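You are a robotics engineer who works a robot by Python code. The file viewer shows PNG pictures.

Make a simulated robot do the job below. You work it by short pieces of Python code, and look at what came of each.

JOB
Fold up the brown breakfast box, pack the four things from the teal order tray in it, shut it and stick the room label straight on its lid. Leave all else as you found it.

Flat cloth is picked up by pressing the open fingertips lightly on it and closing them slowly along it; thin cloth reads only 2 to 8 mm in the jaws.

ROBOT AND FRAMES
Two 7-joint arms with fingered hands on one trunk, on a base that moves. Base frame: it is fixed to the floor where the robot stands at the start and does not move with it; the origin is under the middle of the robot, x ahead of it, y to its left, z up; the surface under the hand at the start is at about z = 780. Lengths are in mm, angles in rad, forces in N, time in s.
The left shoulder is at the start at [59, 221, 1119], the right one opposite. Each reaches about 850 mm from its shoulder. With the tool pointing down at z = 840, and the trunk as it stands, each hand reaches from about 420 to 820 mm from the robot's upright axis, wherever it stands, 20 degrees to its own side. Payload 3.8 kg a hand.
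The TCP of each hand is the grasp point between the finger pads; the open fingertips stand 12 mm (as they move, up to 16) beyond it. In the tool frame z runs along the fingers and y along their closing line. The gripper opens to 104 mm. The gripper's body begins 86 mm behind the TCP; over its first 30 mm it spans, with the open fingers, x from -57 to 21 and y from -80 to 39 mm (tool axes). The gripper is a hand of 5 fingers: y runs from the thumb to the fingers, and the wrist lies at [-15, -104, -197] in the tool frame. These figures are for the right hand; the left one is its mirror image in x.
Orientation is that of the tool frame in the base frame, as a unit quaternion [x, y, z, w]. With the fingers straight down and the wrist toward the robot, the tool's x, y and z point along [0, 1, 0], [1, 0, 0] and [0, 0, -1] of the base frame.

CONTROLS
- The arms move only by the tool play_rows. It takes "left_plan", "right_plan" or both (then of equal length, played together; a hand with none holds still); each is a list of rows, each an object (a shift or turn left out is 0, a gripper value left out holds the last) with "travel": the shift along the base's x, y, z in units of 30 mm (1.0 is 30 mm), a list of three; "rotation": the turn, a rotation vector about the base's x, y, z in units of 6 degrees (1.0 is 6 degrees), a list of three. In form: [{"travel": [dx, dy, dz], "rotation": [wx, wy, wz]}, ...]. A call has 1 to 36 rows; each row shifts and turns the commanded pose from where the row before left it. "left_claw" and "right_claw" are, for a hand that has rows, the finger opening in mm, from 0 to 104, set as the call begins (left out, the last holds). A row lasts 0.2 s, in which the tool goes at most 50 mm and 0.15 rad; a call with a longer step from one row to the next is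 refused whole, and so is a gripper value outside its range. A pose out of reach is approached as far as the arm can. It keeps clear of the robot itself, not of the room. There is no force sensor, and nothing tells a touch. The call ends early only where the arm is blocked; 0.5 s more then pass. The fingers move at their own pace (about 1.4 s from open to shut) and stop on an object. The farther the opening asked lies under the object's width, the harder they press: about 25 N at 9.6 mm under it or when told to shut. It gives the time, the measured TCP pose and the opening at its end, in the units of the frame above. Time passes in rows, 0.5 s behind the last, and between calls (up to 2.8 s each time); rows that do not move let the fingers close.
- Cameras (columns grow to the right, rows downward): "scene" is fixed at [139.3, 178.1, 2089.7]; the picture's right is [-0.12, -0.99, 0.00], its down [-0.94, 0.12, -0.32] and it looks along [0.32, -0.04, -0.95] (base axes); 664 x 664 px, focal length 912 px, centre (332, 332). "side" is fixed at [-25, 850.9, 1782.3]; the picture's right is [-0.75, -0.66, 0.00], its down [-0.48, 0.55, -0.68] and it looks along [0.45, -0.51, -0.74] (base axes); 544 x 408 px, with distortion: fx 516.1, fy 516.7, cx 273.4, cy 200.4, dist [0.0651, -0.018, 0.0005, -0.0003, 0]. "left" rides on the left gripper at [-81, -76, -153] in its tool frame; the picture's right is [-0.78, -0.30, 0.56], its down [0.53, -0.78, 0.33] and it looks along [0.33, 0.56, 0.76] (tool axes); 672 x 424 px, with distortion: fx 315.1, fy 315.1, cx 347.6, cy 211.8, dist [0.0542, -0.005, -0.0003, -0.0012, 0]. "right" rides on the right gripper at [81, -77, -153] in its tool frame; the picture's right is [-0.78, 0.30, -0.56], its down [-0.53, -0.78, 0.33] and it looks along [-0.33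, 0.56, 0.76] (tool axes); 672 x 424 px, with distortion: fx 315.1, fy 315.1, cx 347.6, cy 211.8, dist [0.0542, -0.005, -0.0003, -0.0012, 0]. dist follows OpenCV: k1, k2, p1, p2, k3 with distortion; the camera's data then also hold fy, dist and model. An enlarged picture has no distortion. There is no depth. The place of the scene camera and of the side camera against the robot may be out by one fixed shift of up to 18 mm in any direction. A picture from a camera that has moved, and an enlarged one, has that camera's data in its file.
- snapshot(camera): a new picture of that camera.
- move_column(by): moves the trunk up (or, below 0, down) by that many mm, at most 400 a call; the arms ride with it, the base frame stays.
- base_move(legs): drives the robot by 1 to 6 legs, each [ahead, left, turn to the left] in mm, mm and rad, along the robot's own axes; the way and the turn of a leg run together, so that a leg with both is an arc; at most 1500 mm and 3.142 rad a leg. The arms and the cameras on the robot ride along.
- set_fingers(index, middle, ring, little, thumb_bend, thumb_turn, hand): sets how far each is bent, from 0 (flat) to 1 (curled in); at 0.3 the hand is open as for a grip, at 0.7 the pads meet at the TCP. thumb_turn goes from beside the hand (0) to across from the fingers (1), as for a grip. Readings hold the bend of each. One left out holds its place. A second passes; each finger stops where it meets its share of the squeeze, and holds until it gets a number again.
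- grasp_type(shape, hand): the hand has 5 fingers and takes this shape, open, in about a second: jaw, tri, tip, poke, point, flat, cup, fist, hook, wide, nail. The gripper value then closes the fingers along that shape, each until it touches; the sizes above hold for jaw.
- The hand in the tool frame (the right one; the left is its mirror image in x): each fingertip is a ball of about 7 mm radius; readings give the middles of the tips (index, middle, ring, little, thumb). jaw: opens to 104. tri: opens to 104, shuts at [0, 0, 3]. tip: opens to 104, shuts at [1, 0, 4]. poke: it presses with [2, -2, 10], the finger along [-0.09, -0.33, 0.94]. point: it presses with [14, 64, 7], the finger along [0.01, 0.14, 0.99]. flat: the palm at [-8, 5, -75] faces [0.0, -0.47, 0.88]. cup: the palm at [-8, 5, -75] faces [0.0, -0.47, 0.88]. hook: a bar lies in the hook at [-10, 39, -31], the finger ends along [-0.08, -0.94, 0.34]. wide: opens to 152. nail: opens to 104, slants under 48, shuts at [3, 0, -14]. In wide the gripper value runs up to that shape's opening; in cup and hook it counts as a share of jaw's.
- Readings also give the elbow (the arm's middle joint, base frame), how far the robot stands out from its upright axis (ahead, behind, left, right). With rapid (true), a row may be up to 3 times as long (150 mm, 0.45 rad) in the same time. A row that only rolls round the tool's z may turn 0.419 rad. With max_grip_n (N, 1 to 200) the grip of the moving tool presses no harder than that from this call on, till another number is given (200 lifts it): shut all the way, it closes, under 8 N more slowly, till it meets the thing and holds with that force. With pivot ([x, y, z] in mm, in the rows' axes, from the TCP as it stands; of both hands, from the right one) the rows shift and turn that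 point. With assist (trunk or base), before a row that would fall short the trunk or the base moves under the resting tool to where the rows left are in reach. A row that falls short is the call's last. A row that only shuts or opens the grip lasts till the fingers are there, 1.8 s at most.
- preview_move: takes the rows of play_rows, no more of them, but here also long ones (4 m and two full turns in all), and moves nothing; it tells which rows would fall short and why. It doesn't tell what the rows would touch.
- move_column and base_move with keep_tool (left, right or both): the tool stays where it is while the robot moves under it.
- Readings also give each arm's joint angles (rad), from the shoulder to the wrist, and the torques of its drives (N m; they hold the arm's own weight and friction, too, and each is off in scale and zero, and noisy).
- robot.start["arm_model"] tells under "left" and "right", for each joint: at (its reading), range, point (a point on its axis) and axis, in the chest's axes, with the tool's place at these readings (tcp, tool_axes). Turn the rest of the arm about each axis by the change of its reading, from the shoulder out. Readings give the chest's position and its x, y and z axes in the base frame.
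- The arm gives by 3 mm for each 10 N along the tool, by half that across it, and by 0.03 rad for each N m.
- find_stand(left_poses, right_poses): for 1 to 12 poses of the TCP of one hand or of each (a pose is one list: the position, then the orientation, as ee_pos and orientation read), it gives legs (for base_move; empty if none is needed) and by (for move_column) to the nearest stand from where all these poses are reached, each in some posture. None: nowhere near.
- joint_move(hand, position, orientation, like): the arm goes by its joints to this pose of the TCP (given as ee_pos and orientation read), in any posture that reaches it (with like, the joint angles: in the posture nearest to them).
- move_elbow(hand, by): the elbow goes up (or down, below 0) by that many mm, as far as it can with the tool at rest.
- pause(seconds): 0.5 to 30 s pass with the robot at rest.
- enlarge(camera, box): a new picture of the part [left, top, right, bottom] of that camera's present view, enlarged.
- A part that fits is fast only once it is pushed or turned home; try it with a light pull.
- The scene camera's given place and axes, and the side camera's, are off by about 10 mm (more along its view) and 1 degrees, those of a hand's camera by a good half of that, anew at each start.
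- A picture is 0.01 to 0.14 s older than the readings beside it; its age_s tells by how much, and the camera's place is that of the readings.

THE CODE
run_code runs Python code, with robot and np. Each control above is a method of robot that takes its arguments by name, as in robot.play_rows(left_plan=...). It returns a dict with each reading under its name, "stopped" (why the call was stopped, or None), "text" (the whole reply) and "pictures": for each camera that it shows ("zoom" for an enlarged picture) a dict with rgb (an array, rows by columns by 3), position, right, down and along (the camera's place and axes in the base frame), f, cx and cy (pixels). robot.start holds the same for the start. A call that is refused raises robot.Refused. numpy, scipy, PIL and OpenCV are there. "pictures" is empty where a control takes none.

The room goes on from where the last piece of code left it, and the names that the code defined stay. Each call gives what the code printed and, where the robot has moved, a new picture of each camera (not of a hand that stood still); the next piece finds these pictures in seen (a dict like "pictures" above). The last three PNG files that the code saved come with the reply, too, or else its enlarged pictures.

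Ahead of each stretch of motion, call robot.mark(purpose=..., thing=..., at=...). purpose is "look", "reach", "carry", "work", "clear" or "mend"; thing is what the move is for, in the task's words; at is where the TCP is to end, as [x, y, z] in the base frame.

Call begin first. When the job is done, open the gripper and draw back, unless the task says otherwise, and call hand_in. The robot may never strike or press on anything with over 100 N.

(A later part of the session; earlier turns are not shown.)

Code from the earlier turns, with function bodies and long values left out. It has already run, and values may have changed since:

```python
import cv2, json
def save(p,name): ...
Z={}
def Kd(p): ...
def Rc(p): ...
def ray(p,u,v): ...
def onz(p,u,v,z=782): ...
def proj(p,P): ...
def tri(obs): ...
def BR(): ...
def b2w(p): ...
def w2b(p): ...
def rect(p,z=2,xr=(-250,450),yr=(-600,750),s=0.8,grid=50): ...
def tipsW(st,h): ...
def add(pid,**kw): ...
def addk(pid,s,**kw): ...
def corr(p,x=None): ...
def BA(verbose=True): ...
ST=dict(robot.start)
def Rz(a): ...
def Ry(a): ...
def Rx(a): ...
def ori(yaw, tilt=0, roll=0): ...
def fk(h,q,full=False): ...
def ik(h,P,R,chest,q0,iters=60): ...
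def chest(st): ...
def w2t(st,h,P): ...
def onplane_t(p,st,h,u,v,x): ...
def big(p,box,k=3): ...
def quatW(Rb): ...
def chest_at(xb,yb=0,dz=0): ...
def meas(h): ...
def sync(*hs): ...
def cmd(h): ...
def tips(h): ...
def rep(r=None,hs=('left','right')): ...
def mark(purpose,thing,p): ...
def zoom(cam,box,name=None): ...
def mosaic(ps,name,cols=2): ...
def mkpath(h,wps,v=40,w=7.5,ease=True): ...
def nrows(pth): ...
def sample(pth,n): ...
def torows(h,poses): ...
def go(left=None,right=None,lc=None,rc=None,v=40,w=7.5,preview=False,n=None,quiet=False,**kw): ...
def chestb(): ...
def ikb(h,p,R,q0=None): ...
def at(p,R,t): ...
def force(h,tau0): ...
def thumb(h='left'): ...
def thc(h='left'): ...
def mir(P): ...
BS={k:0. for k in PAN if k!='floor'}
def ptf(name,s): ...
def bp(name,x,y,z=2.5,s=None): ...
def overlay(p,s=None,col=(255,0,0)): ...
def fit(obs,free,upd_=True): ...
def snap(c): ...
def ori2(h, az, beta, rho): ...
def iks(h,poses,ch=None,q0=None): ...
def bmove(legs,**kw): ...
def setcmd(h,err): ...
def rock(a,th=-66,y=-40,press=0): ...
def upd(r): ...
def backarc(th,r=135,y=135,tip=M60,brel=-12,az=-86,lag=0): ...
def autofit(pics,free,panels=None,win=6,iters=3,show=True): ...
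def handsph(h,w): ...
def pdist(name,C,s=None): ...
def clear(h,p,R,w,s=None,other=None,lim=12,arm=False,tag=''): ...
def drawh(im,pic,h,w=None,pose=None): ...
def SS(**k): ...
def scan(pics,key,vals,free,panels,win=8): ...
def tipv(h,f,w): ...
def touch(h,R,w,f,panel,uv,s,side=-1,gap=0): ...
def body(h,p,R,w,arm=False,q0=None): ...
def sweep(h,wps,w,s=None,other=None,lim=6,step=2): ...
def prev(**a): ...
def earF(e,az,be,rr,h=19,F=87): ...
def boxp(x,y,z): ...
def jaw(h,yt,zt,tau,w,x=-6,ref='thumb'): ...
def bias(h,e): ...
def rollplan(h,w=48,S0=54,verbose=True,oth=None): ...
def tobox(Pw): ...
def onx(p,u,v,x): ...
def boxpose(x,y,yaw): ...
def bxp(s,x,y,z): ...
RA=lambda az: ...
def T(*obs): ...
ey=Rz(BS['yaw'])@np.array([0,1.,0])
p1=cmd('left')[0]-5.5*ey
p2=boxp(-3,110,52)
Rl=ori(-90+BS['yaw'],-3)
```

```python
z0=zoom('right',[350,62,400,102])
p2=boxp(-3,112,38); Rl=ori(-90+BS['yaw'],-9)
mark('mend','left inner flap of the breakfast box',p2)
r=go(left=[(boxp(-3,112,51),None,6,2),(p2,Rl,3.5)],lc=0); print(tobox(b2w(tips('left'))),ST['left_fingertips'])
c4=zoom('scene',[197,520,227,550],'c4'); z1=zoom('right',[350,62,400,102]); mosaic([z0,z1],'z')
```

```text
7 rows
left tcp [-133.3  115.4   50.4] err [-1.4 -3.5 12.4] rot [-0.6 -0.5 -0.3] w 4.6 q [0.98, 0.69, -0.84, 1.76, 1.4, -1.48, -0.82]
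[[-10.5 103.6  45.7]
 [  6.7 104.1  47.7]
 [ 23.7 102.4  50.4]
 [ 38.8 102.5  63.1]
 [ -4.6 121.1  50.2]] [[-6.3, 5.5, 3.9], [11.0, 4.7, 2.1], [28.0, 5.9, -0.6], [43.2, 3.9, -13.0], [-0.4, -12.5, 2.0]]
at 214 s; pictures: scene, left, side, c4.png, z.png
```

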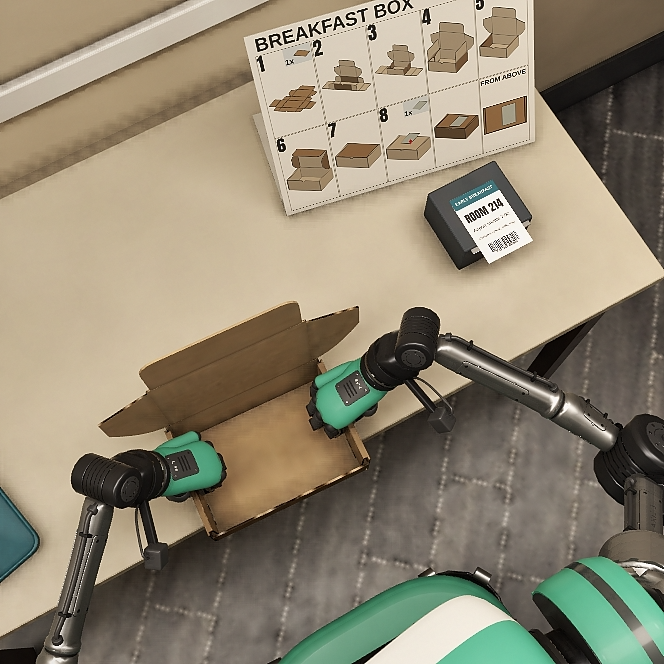

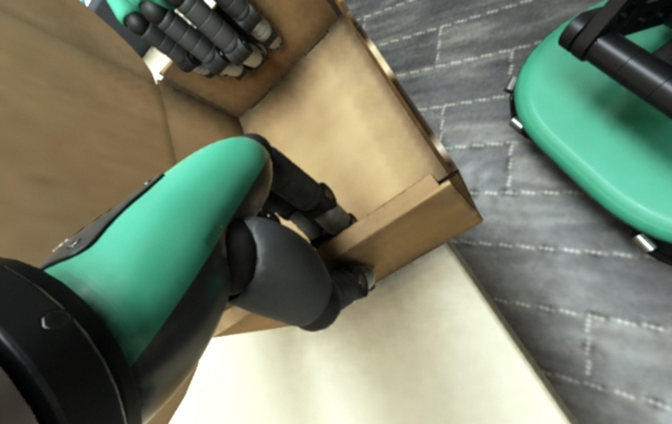

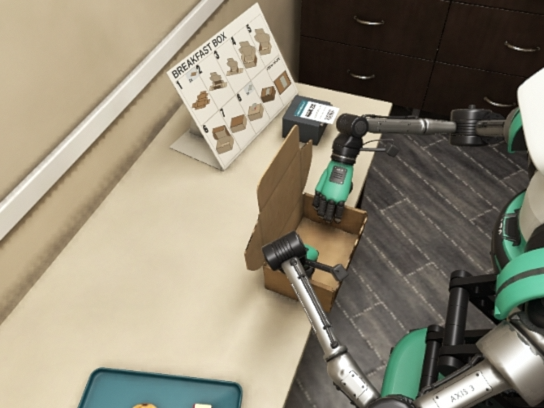

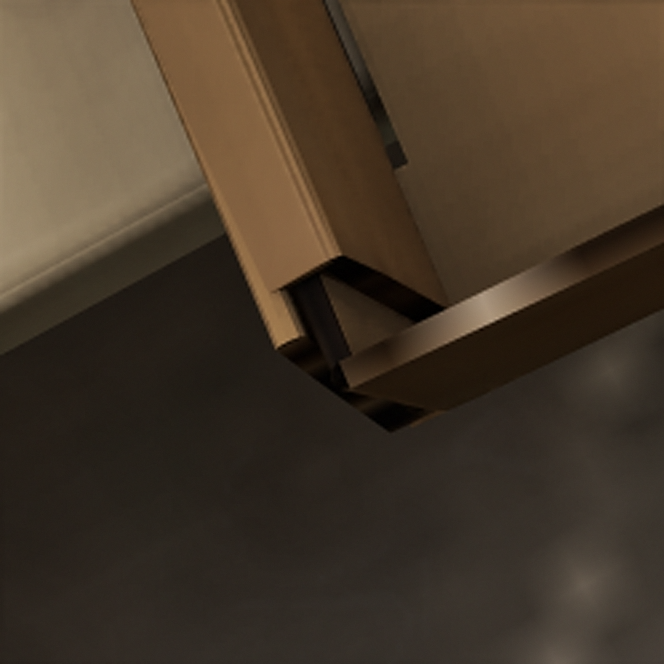

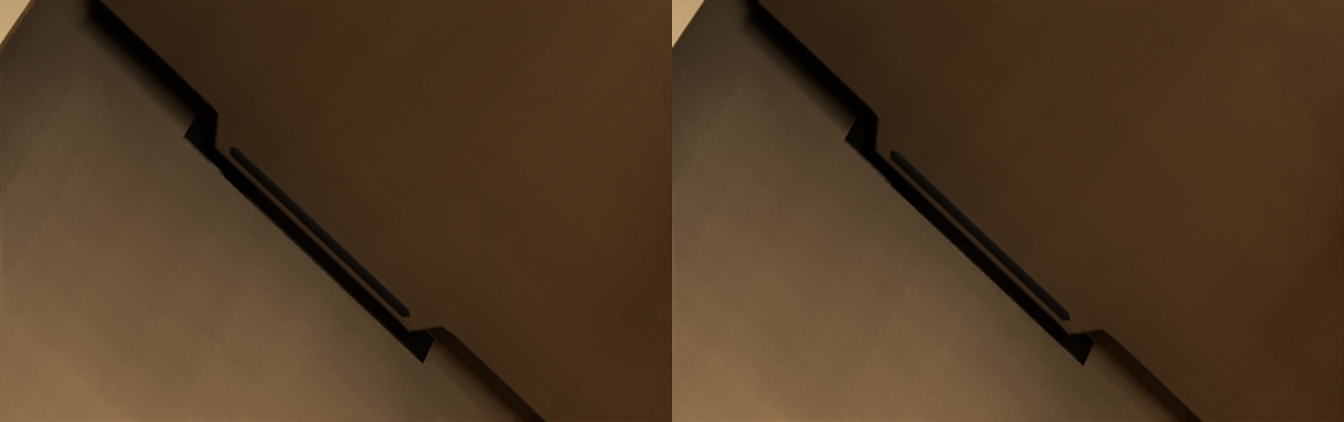

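```python
pl,_=meas('left'); pr,_=meas('right'); print(pl,pr)
RL=ori(-90,-5); RR=ori(90,1)
L=[(pl+[0,1,0],None,8),(np.array([-84,115.8,pl[2]+0.5]),RL,12)]
Rr=[(pr+[-1,0,0],None,8,1.6),(np.array([-89,-109.8,pr[2]+0.5]),RR,12)]
mark('carry','breakfast box',L[-1][0])
r=go(left=L,right=Rr)
BS.update(x=-80,y=3,yaw=0,SL=90,spL=45,IL=135,spR=85,IR=95,F=87,B=87)
a=zoom('scene',[60,180,500,620]); b=zoom('side',[200,100,410,380]); rr=snap('right'); ll=snap('left')
autofit([a,b],['x','y','yaw','lid'],['F','tuck','wR','wL'],8); print(tobox(b2w(tips('left')))[[0,4]],tobox(b2w(tips('right')))[[0,4]])
mosaic([overlay(a),overlay(b)],'o')
```

```text
[-133.3  115.4   50.4] [-149.4 -109.6   42.4]
8 rows
left tcp [-83.  115.8  50.4] err [ 1.  -0.  -0.5] rot [ 0.4  0.2 -0.2] w 3.6 q [1.06, 0.61, -0.84, 1.54, 1.44, -1.47, -0.9]
right tcp [ -88.  -110.    44.6] err [ 1.  -0.2  1.7] rot [-0.4  0.2  0.3] w 8.1 q [0.92, 0.6, -0.66, 1.57, 1.44, -1.48, -0.96]
{'x': -83.6, 'y': 7.6, 'yaw': -0.9, 'lid': -4.0} n [52, 47] med 0.88
[[ -7.2 103.   46. ]
 [ -1.6 121.7  49.2]] [[  -8.5 -108.4   40.9]
 [  -2.  -127.7   42.3]]
at 216 s; pictures: scene, right, left, side, o.png
```

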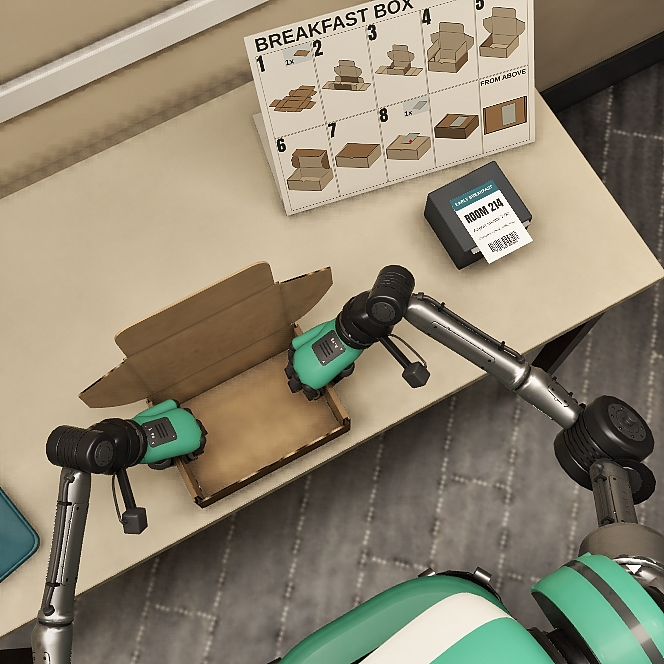

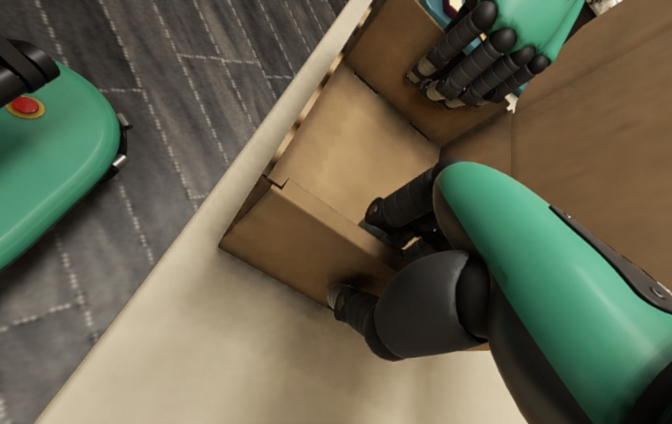

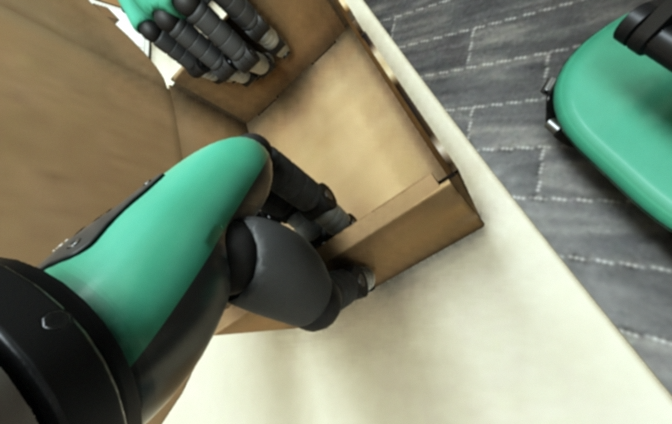

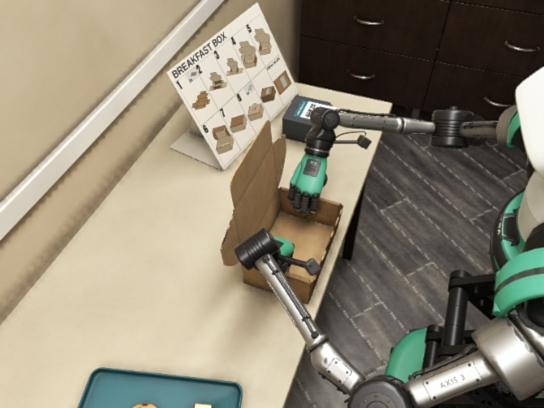

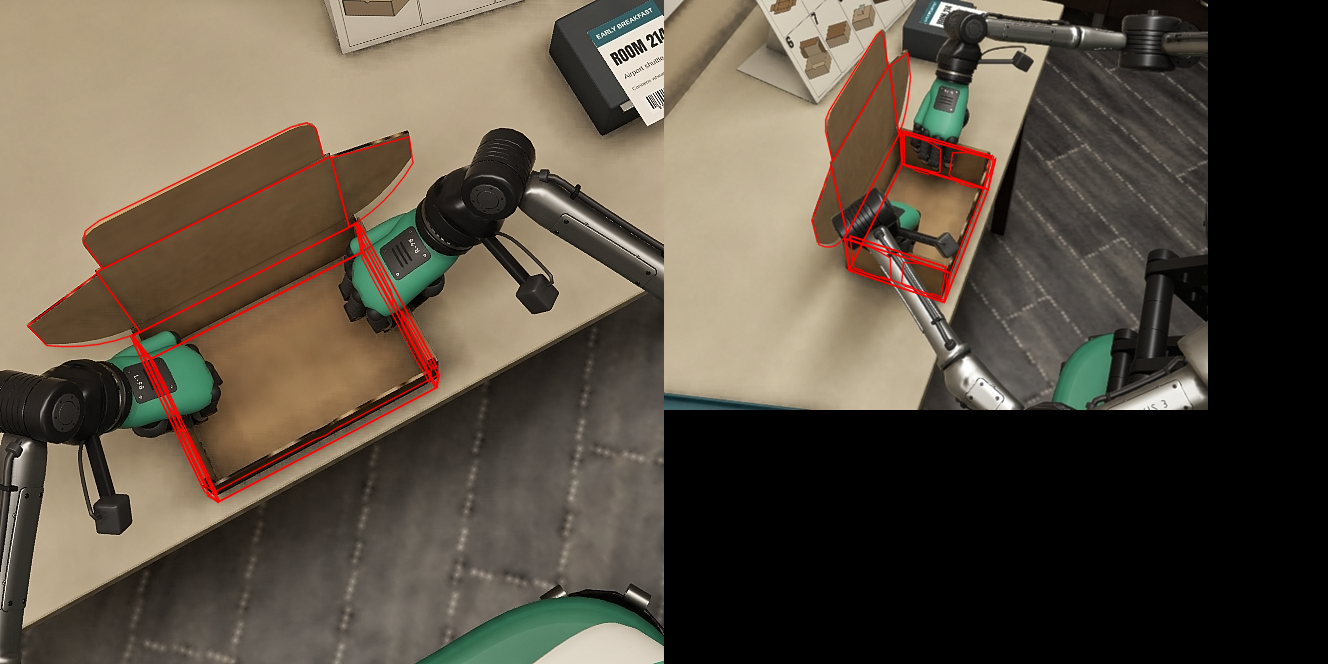

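```python
BS.update(x=-80.5,y=4.8,yaw=-0.7,lid=-2.5)
pl,_=cmd('left'); pr,_=cmd('right')
mark('clear','right side wall of the breakfast box',pr+[0,0,-4])
r=go(left=[(pl+[0,1,-5],None,4)],right=[(pr+[0,0,-5],None,4)],quiet=True)
r=go(left=[(pl+[0,2,-5],None,4)],right=[(pr+[0,0,-4],None,4)],lc=3,rc=44,n=3)
print(tobox(b2w(tips('left')))[[0,1,4]],tobox(b2w(tips('right')))[[0,4]])
c1=zoom('left',[250,0,400,110],'c1'); c2=zoom('scene',[310,390,370,450],'c2'); c3=zoom('scene',[172,465,222,515],'c3')
```

```text
3 rows
left tcp [-82.3 117.2  46.3] err [ 1.7 -0.6  0.4] rot [ 0.5 -0.1 -0.1] w 2.9 q [1.05, 0.61, -0.84, 1.53, 1.44, -1.46, -0.91]
right tcp [ -88.9 -109.    40.8] err [0.1 0.8 1.9] rot [-0.3  0.1 -0.1] w 44.3 q [0.9, 0.6, -0.67, 1.57, 1.43, -1.46, -0.96]
[[ -8.5 106.8  42.2]
 [  8.  106.1  42. ]
 [ -3.2 127.9  45. ]] [[ -13.1  -84.9   37.3]
 [  -6.4 -143.7   37.6]]
at 220 s; pictures: scene, right, left, side, c1.png, c2.png, c3.png
```

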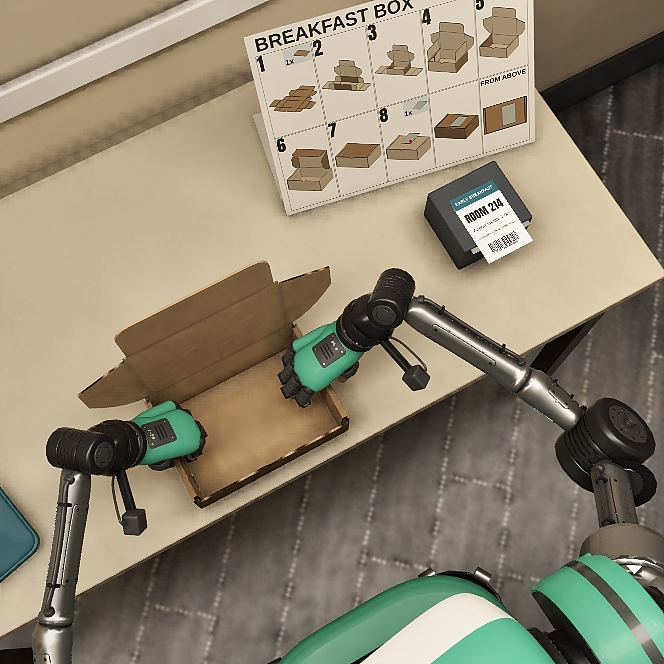

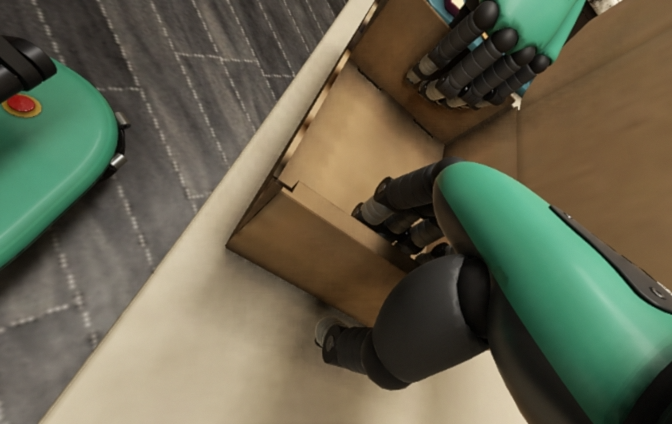

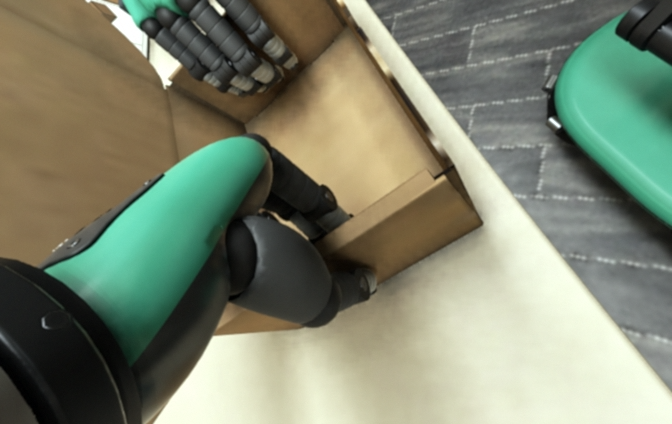

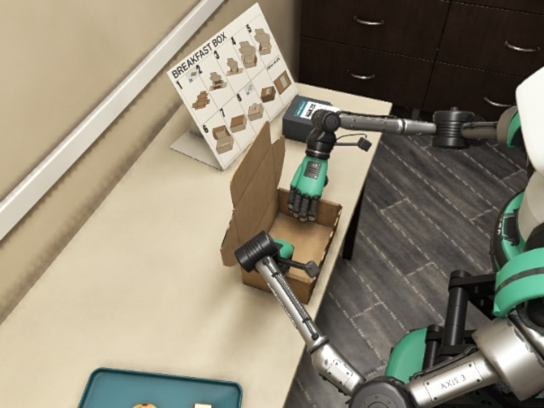

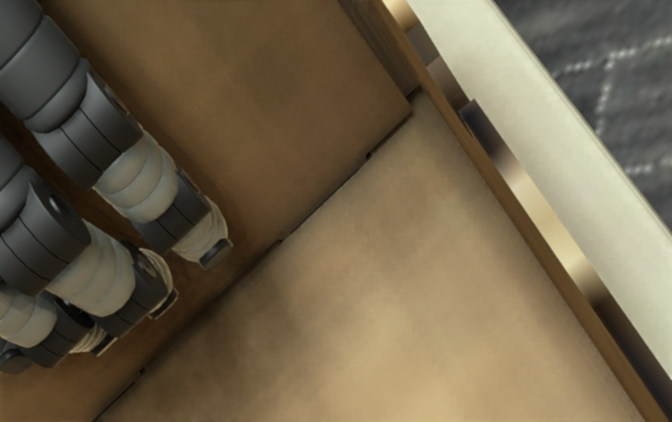

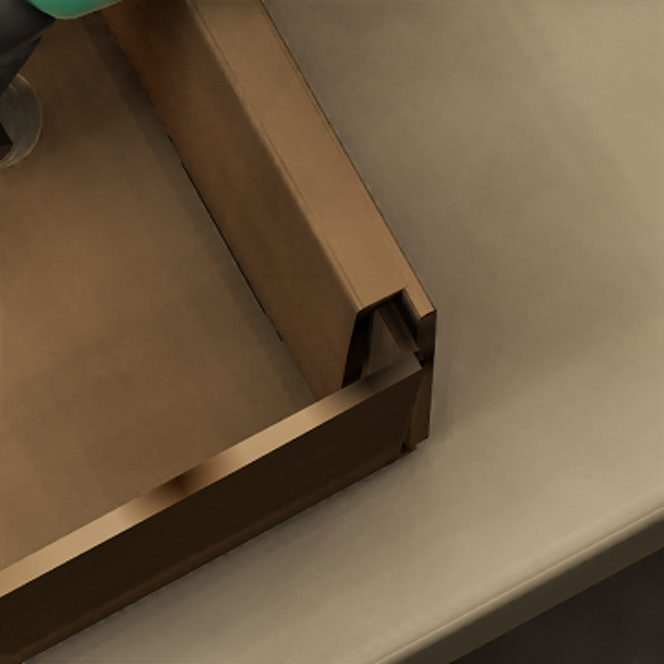

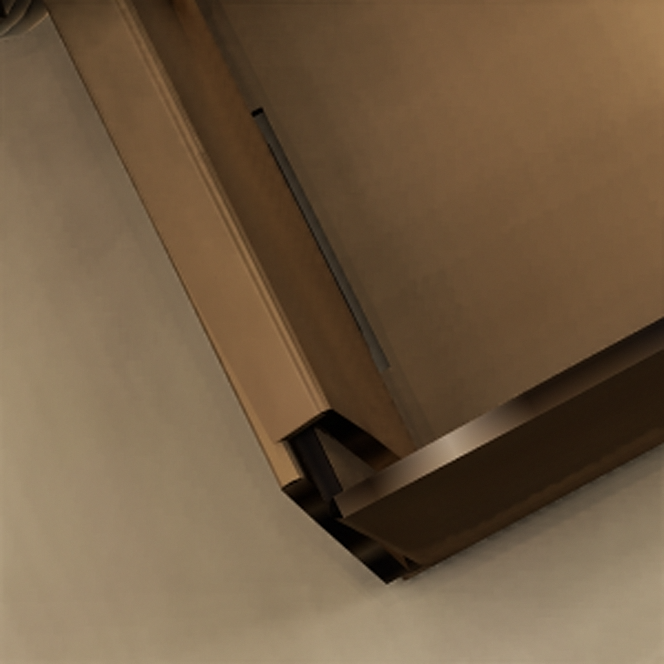

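```python
def onzb(p,u,v,z):
    o,d=ray(corr(p),u,v); t=(b2w([0,0,z])[2]-o[2])/d[2]; return w2b(o+t*d)
A1=onzb(c3,282,487,85); A2=onzb(c3,47,0,85); print(A1,A2,onzb(c3,331,409,89),onzb(c3,126,0,89))
print(onzb(c2,437,312,85),onzb(c2,265,0,85),onzb(c2,358,310,87))
PK=np.array([2.6,0.3,3.4]); oth=body('left',*meas('left'),6,True)
for yaw in (15,30,45):
    R=ori(yaw,24); p=at(boxp(-56,113,97),R,PK)
    N,C,r_=body('right',p,R,0,True); sel=np.array([not(n.startswith(('index','middle','ring','little','thumb'))) for n in N])
    C=np.vstack([C[sel],np.array([[x,y,z] for x in (12,-10,-30,-46) for y,z in ((30,-70),(29,-26),(5,-22),(-40,-50))])@R.T+p]); r2=np.r_[r_[sel],np.full(16,12.)]; N2=[n for n,s_ in zip(N,sel) if s_]+['knuck']*16
    D=np.linalg.norm(C[:,None]-oth[1][None],axis=2)-r2[:,None]-oth[2][None]; i,j=np.unravel_index(D.argmin(),D.shape); print(yaw,N2[i],oth[0][j],round(D[i,j]), 'F',round((pdist('F',C)-r2).min()))
    iks('right',[(p,R)])
```

```text
[-153.7  126.3   85. ] [-97.8 125.8  85. ] [-149.8  118.2   89. ] [-102.6  118.4   89. ]
[-154.8 -112.6   85. ] [-109.5 -113.    85. ] [-150.3 -103.9   87. ]
15 knuck palm -3 F 30
[-136.   115.5  100. ] [0.63, 0.09, -1.03, 2.02, -0.33, -1.44, 0.81] 0.0 0.0 elbow [-400.3 -218.2   83.7] wrist [-301.8   55.6  237.8]
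30 knuck palm -11 F 30
[-135.3  115.4  100. ] [0.71, 0.25, -1.01, 2.07, -0.02, -1.24, 0.69] 0.0 0.0 elbow [-381.1 -266.8  100. ] wrist [-279.8   14.6  237.8]
45 knuck palm -23 F 29
[-134.4  115.5  100. ] [0.75, 0.36, -0.96, 2.06, 0.32, -1.04, 0.45] 0.0 0.0 elbow [-373.4 -297.3  113.6] wrist [-248.   -19.3  237.8]
at 220 s; pictures: none, as the robot has not moved
```

```python
BS.update(y=6.0,yaw=-0.6)
def pokebody(p,R):
    N,C,r_=body('right',p,R,0,True); sel=np.array([not(n.startswith(('index','middle','ring','little','thumb'))) for n in N])
    K=np.array([[x,y,z] for x in (12,-10,-30,-46) for y,z in ((30,-70),(29,-26),(5,-22),(-40,-50))])
    return [n for n,s_ in zip(N,sel) if s_]+['knuck%d'%i for i in range(16)],np.vstack([C[sel],K@R.T+p]),np.r_[r_[sel],np.full(16,12.)]
for yaw,tau in ((0,30),(0,38),(10,38),(20,42)):
    R=ori(yaw,tau); p=at(np.array([-143,119.7,97]),R,PK); N2,C,r2=pokebody(p,R)
    D=np.linalg.norm(C[:,None]-oth[1][None],axis=2)-r2[:,None]-oth[2][None]; 
    out=[]
    for k in np.argsort(D.min(1))[:40]:
        nm=N2[k][:5]
        if nm not in [o[0][:5] for o in out]: out.append((N2[k],oth[0][D[k].argmin()],round(D[k].min())))
    print(yaw,tau,out[:4],'F',round((pdist('F',C)-r2).min()))
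    iks('right',[(p,R)])
```

```text
0 30 [('knuck5', 'palm', 18), ('palm', 'cam', 37), ('flange', 'cam', 78), ('cam', 'arm', 86)] F 27
[-145.   117.1   99.8] [0.46, -0.09, -1.06, 1.93, -0.79, -1.49, 0.91] 0.0 0.0 elbow [-449.4 -166.6   67. ] wrist [-334.   102.1  218.5]
0 38 [('knuck5', 'palm', 24), ('palm', 'cam', 38), ('flange', 'cam', 92), ('cam', 'arm', 95)] F 25
[-145.3  117.1   99.5] [0.39, -0.06, -1.09, 1.92, -0.96, -1.38, 0.98] 0.0 0.0 elbow [-466.7 -176.3   60. ] wrist [-349.   102.1  190.7]
10 38 [('knuck13', 'palm', 18), ('palm', 'cam', 42), ('flange', 'cam', 103), ('cam', 'cam', 120)] F 25
[-144.8  116.7   99.5] [0.4, 0.06, -1.06, 2.02, -0.79, -1.24, 0.91] 0.0 0.0 elbow [-462.5 -210.    57.9] wrist [-342.9   66.6  190.7]
20 42 [('knuck13', 'palm', 13), ('palm', 'cam', 49), ('flange', 'cam', 121), ('cam', 'cam', 140)] F 24
[-144.5  116.4   99.3] [0.35, 0.16, -1.0, 2.09, -0.69, -1.0, 0.84] 0.0 0.0 elbow [-476.  -241.9   55.1] wrist [-336.3   30.6  176.1]
at 220 s; pictures: none, as the robot has not moved
```

```python
RP=ori(8,35); pr,_=cmd('right')
pre=at(np.array([-143,119.7,112]),RP,PK)
W1=[(pr+[0,0,45],None,22),(pr+[-6,8,82],ori(80,6),30),(np.array([-140,10,135]),ori(30,28),40)]
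W2=[(pre+[-8,-35,12],RP,30),(pre,RP,14)]
sweep('right',W1,44,other=oth,lim=8)
if prev(right=W1+W2):
    mark('reach','top of the left side wall of the breakfast box',pre)
    r=go(right=W1)
    r=upd(robot.grasp_type(shape='poke',hand='right')); print(r['right_fingertips'],r['right_bend'])
```

```text
sweep right 12 {}
every row is in reach
12 rows
right tcp [-141.3    9.4  134.6] err [-1.3 -0.6 -0.4] rot [0.4 0.1 0.2] w 44.3 q [0.45, 0.46, -0.67, 2.37, 0.15, -1.17, 0.47]
[[2.0, 3.4, 3.7], [-8.9, -3.0, -42.5], [-25.5, -7.6, -52.7], [-39.0, -8.9, -55.0], [10.5, 0.5, -38.8]] [0.7, 0.9, 0.93, 0.92, 1.0, 0.96]
at 224 s; pictures: scene, right, side
```

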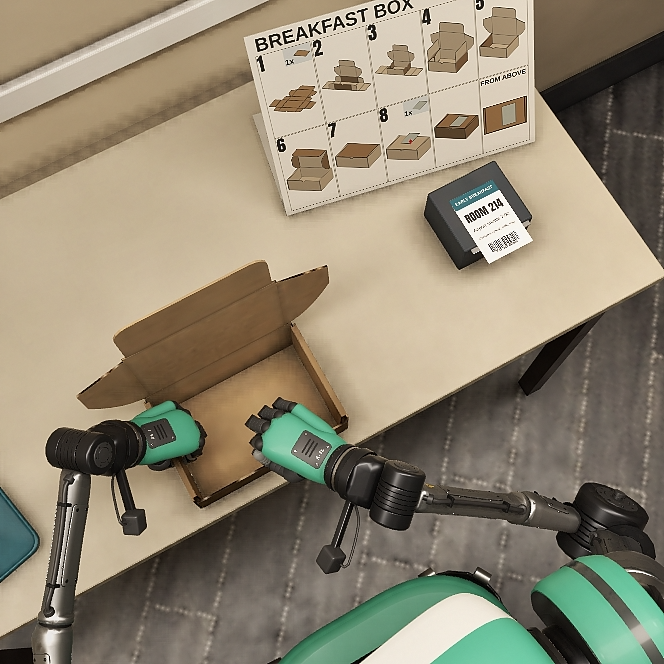

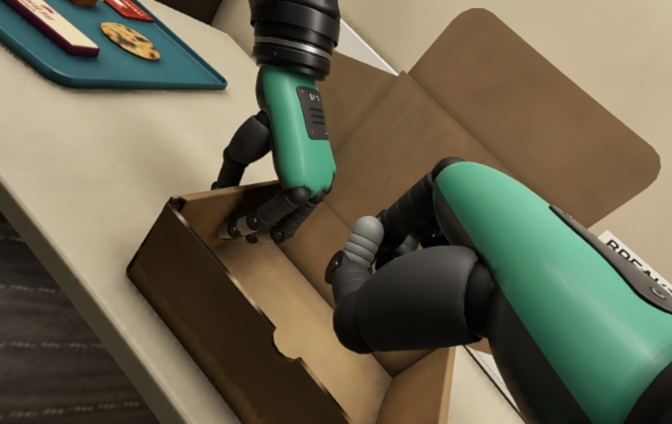

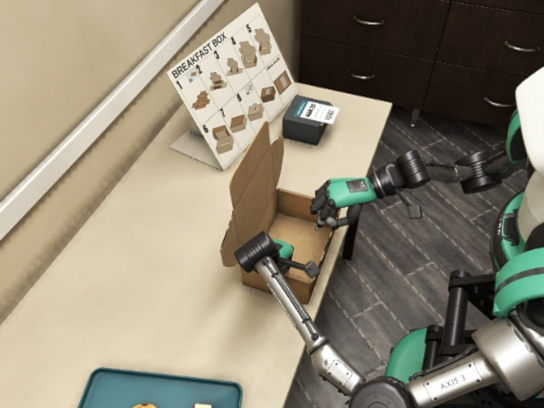

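```python
Z['tr1']=zoom('right',[0,0,240,110],'tr1')
r=go(right=W2); print(r['right_fingertips'],tips('right')[0])
c1=zoom('left',[340,90,520,220],'c1'); c2=zoom('side',[260,240,340,310],'c2')
```

```text
7 rows
right tcp [-144.5  118.7  115.5] err [0.4 1.9 0.9] rot [0.1 0.  0.1] w 0.0 q [0.49, 0.02, -1.08, 2.03, -0.71, -1.38, 0.89]
[[2.2, 0.9, 2.5], [-9.4, -3.5, -46.5], [-25.4, -7.4, -54.5], [-36.9, -8.8, -62.2], [5.9, -3.2, -40.2]] [-142.6  121.2  114. ]
at 226 s; pictures: scene, right, side, tr1.png, c1.png, c2.png
```

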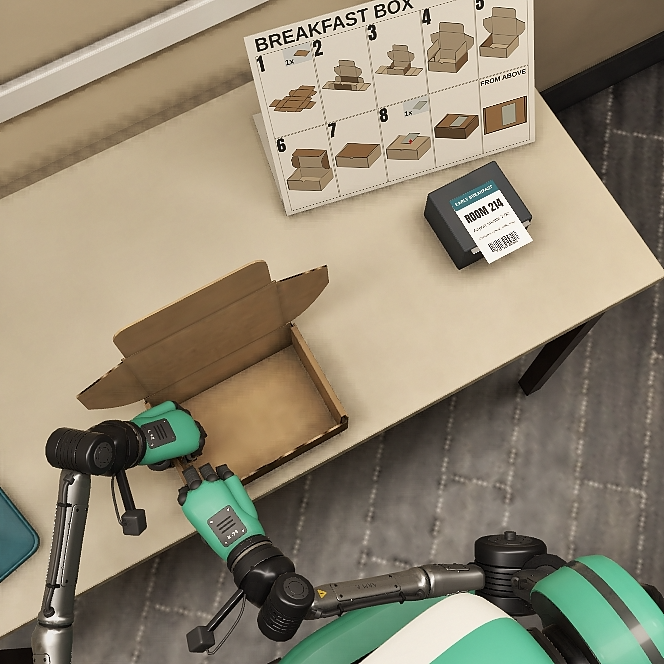

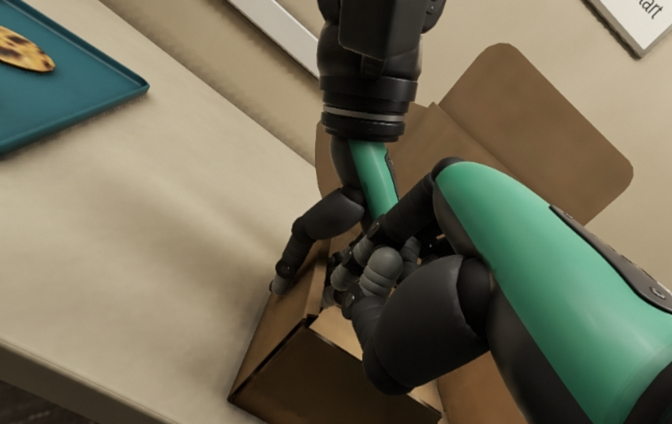

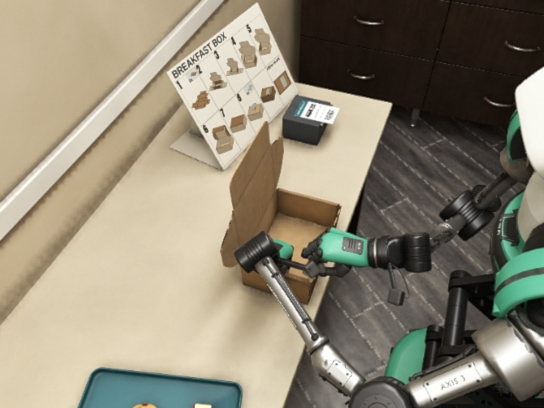

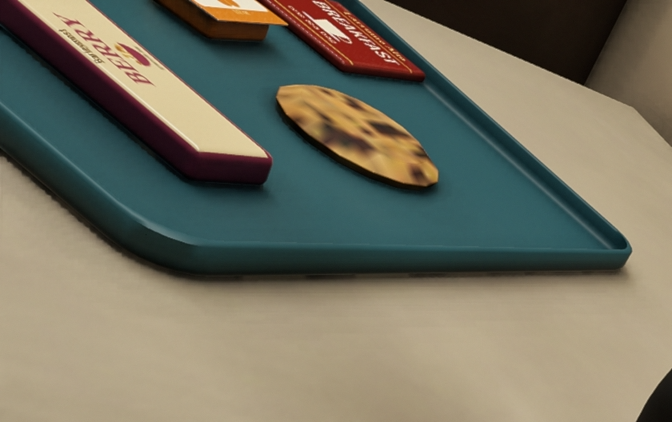

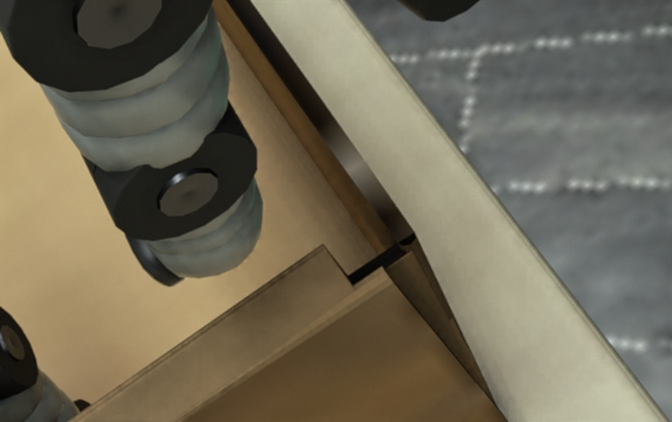

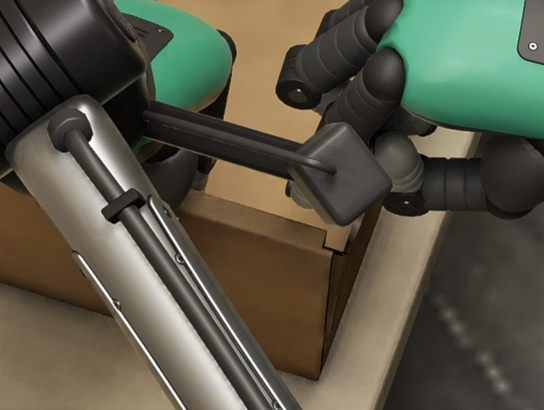

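```python
c3=zoom('right',[270,230,400,340],'c3'); q=corr(c3); im=np.ascontiguousarray(np.asarray(c3['rgb']).astype('uint8')).copy()
t=tips('right')[0]
for P_,col in (([t],(255,0,0)),([[x,126.1,85] for x in (-155,-140,-120,-100)],(0,255,0)),([[x,119.7,89] for x in (-151,-143,-120,-100)],(0,0,255))):
    for uv in proj(q,b2w(np.array(P_,float))): cv2.circle(im,tuple(np.round(uv).astype(int)),3,col,-1)
q=corr(c1); im2=np.ascontiguousarray(np.asarray(c1['rgb']).astype('uint8')).copy()
for P_,col in (([t],(255,0,0)),([[x,126.1,85] for x in (-155,-140,-120,-100)],(0,255,0)),([[x,119.7,89] for x in (-151,-143,-120,-100)],(0,0,255))):
    for uv in proj(q,b2w(np.array(P_,float))): cv2.circle(im2,tuple(np.round(uv).astype(int)),3,col,-1)
mosaic([im,im2],'o')
```

```text
at 226 s; pictures: c3.png, o.png
```

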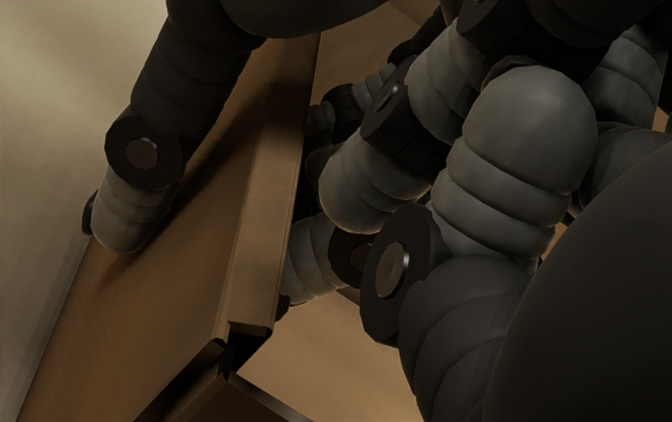

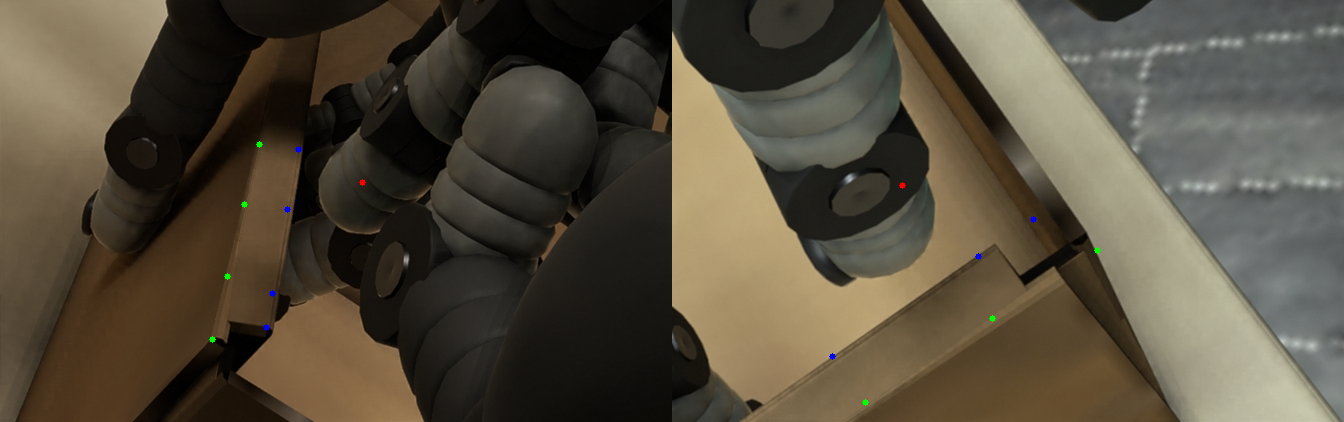

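```python
t=tips('right')[0]; pr,_=cmd('right'); d=np.array([-141.5,119.4,96])-t; pl,_=cmd('left')
mark('work','top of the left side wall of the breakfast box',pr+d+[0,0,-3])
r=go(right=[(pr+d+[0,0,3],None,8),(pr+d+[0,0,-11],None,4.5)],left=[(pl,None,4,2),(pl+[0,0,-4],None,4,3)])
print(tips('right')[0],r['right_fingertips'][0],tips('left')[[0,4]])
c3=zoom('right',[260,210,400,340],'c3'); c1=zoom('left',[340,110,520,230],'c1')
```

```text
7 rows
left tcp [-84.4 117.7  43.7] err [-0.4 -0.1  1.8] rot [ 0.4 -0.2  0.2] w 5.2 q [1.04, 0.61, -0.84, 1.53, 1.43, -1.45, -0.91]
right tcp [-144.9  115.8   92.9] err [-1.3  0.8  7.3] rot [ 0.7 -0.6  0.1] w 0.0 q [0.46, 0.06, -1.09, 2.0, -0.74, -1.32, 0.95]
[-140.7  117.4   91. ] [1.0, 2.5, 4.1] [[-89.7 113.8  39.1]
 [-83.2 132.9  42.7]]
at 228 s; pictures: scene, right, side, c3.png, c1.png
```

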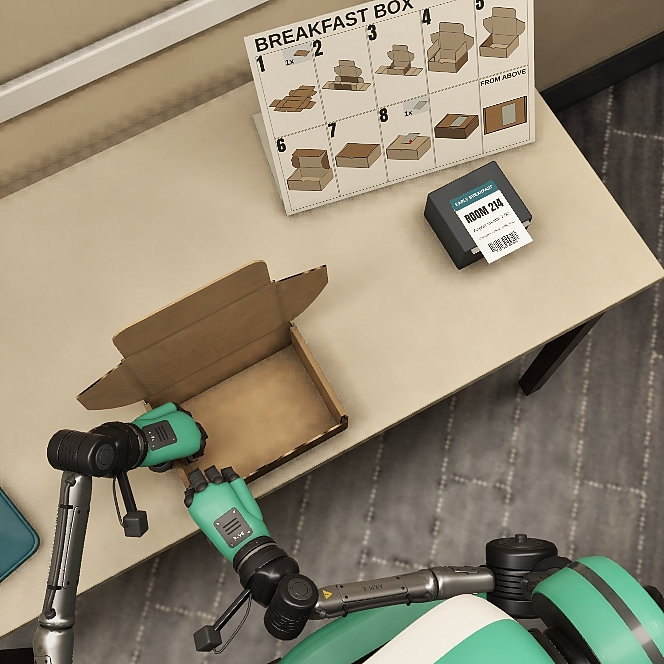

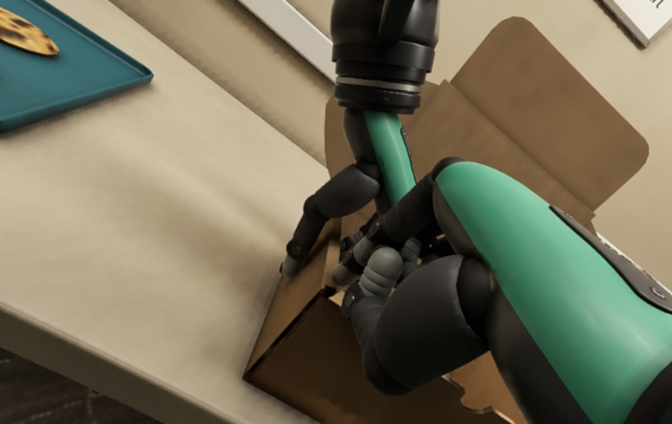

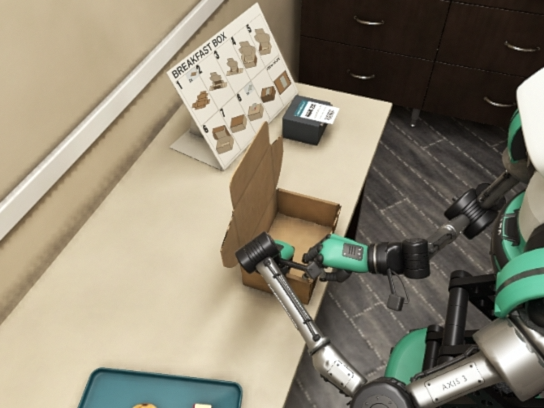

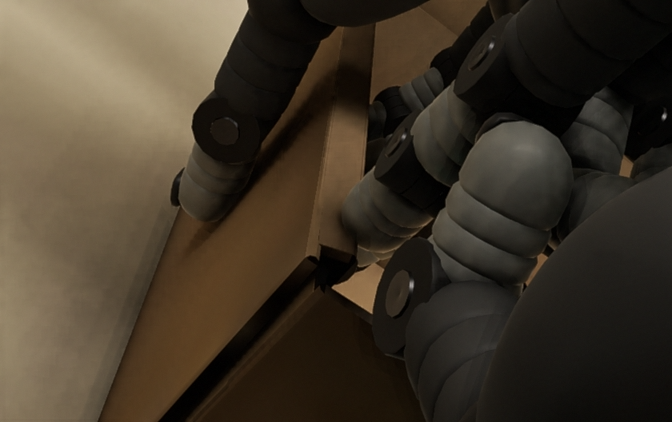

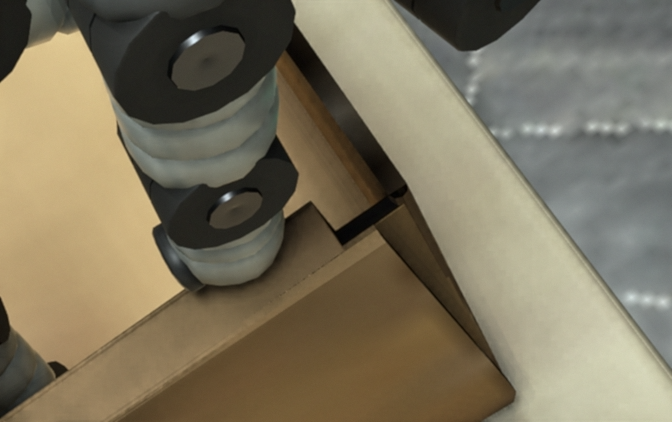

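```python
c4=zoom('scene',[160,450,205,495],'c4'); c5=zoom('scene',[132,385,172,425],'c5'); c2=zoom('side',[270,255,330,300],'c2')
```

```text
at 228 s; pictures: c4.png, c5.png, c2.png
```

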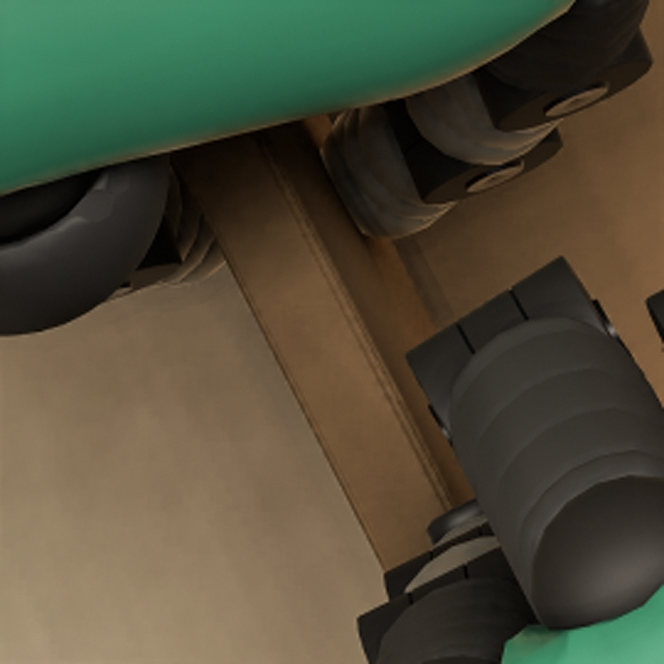

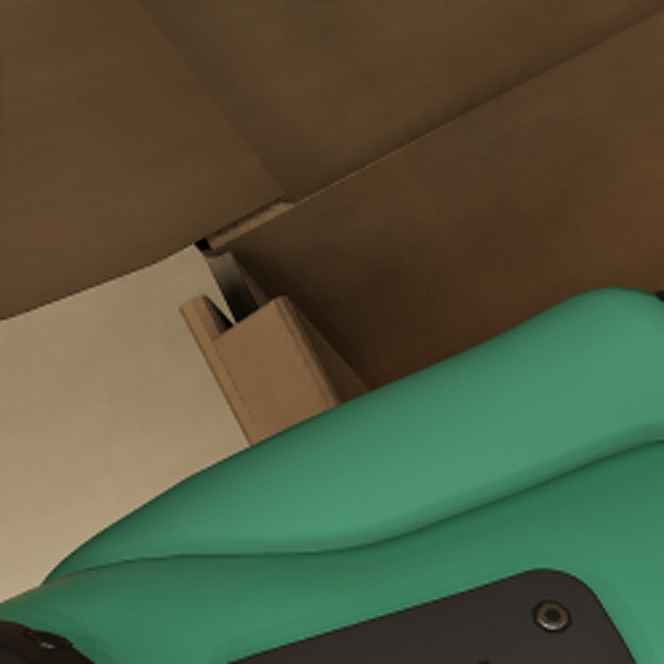

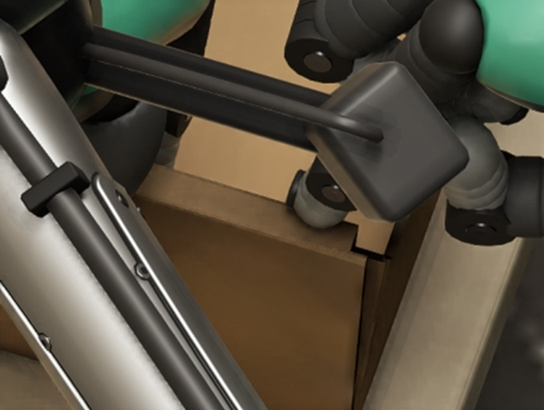

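```python
pr,_=cmd('right'); pl,_=cmd('left')
mark('work','top of the left side wall of the breakfast box',meas('right')[0]+[0,0,-1])
r=go(right=[(pr+[0,1.2,-7],None,3)],left=[(pl+[0,-1,-2],None,1)])
print(tips('right')[0],r['right_fingertips'][0],tips('left')[[0,4]])
c4=zoom('scene',[160,450,205,495],'c4'); c5=zoom('scene',[132,385,172,425],'c5'); c1=zoom('left',[340,110,520,230],'c1')
```

```text
4 rows
left tcp [-84.1 117.4  41.9] err [-0.1  0.6  2. ] rot [ 0.1 -0.3  0. ] w 3.7 q [1.04, 0.61, -0.84, 1.53, 1.43, -1.45, -0.92]
right tcp [-145.4  116.2   91.6] err [-1.7 -0.  13. ] rot [ 0.8 -1.  -0. ] w 0.0 q [0.45, 0.07, -1.09, 2.0, -0.75, -1.31, 0.96]
[-141.2  117.8   89.8] [1.0, 2.5, 4.1] [[-89.4 113.5  37.3]
 [-83.1 133.9  40.9]]
at 230 s; pictures: scene, side, c4.png, c5.png, c1.png
```

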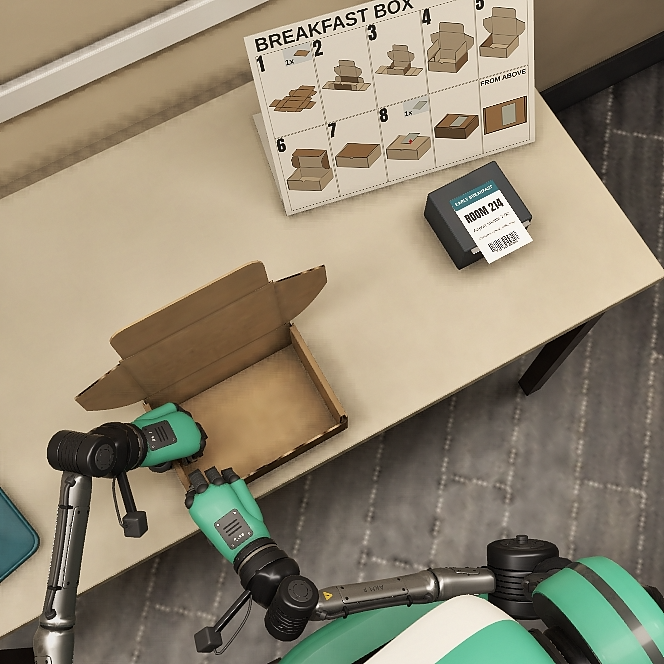

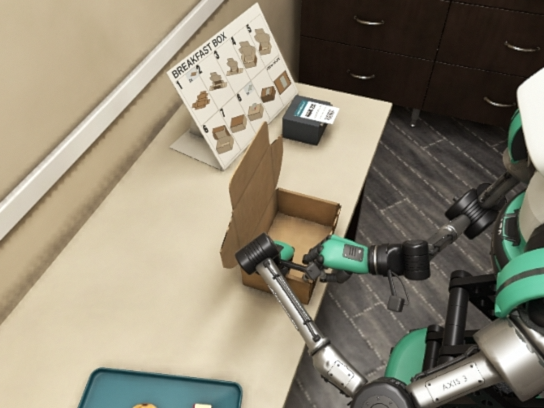

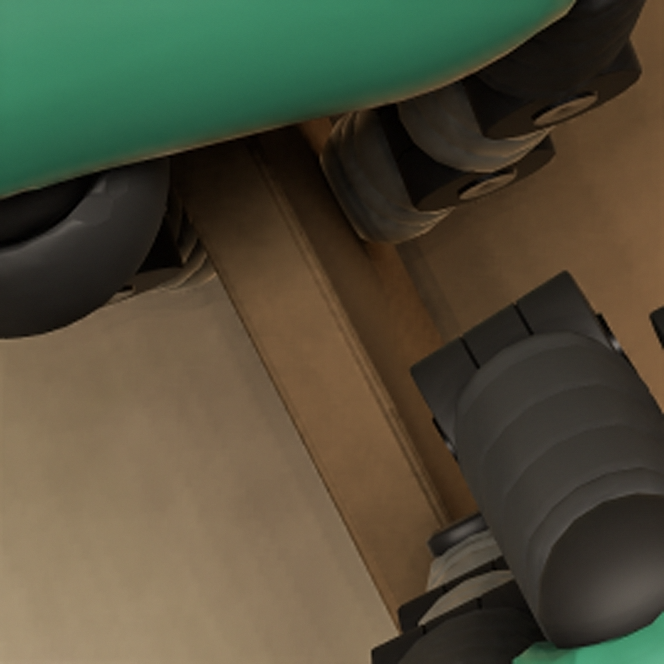

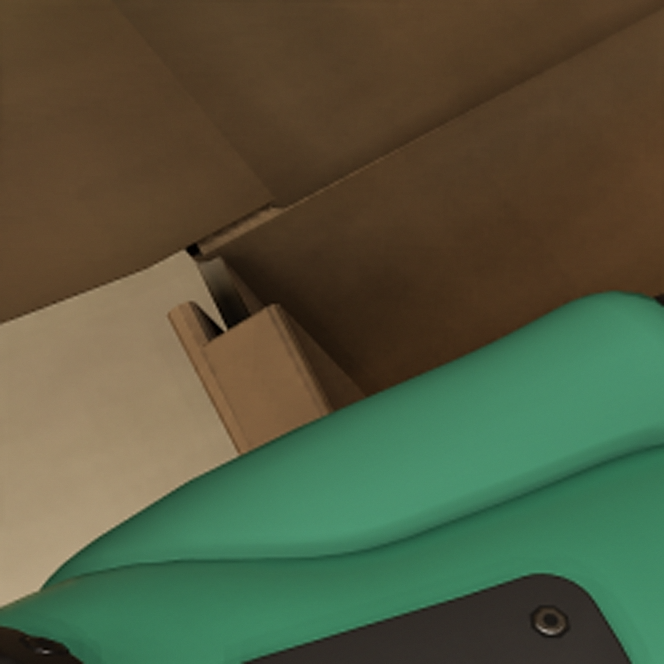

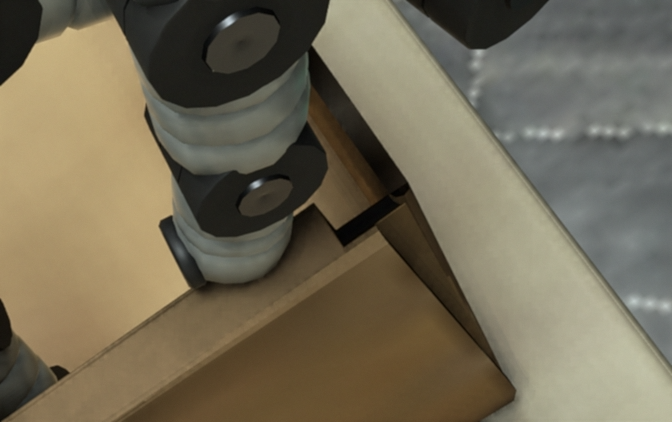

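```python
pr,_=cmd('right'); pl,_=cmd('left')
mark('clear','left side wall of the breakfast box',pl+[0,0,4])
r=go(left=[(pl+[0,0,2],None,1)],lc=44,n=3,quiet=True)
pm,_=meas('right')
r=go(right=[(pm+[1,0,4],None,7),(pm+[-10,-60,35],ori(22,30),30)])
c4=zoom('scene',[165,455,225,515],'c4'); c3=zoom('right',[190,170,370,330],'c3')
```

```text
6 rows
right tcp [-154.5   57.2  129.6] err [-0.2  1.3  4.1] rot [0.4 0.  0.1] w 0.0 q [0.48, 0.3, -0.89, 2.31, -0.24, -1.29, 0.66]
at 234 s; pictures: scene, right, left, side, c4.png, c3.png
```

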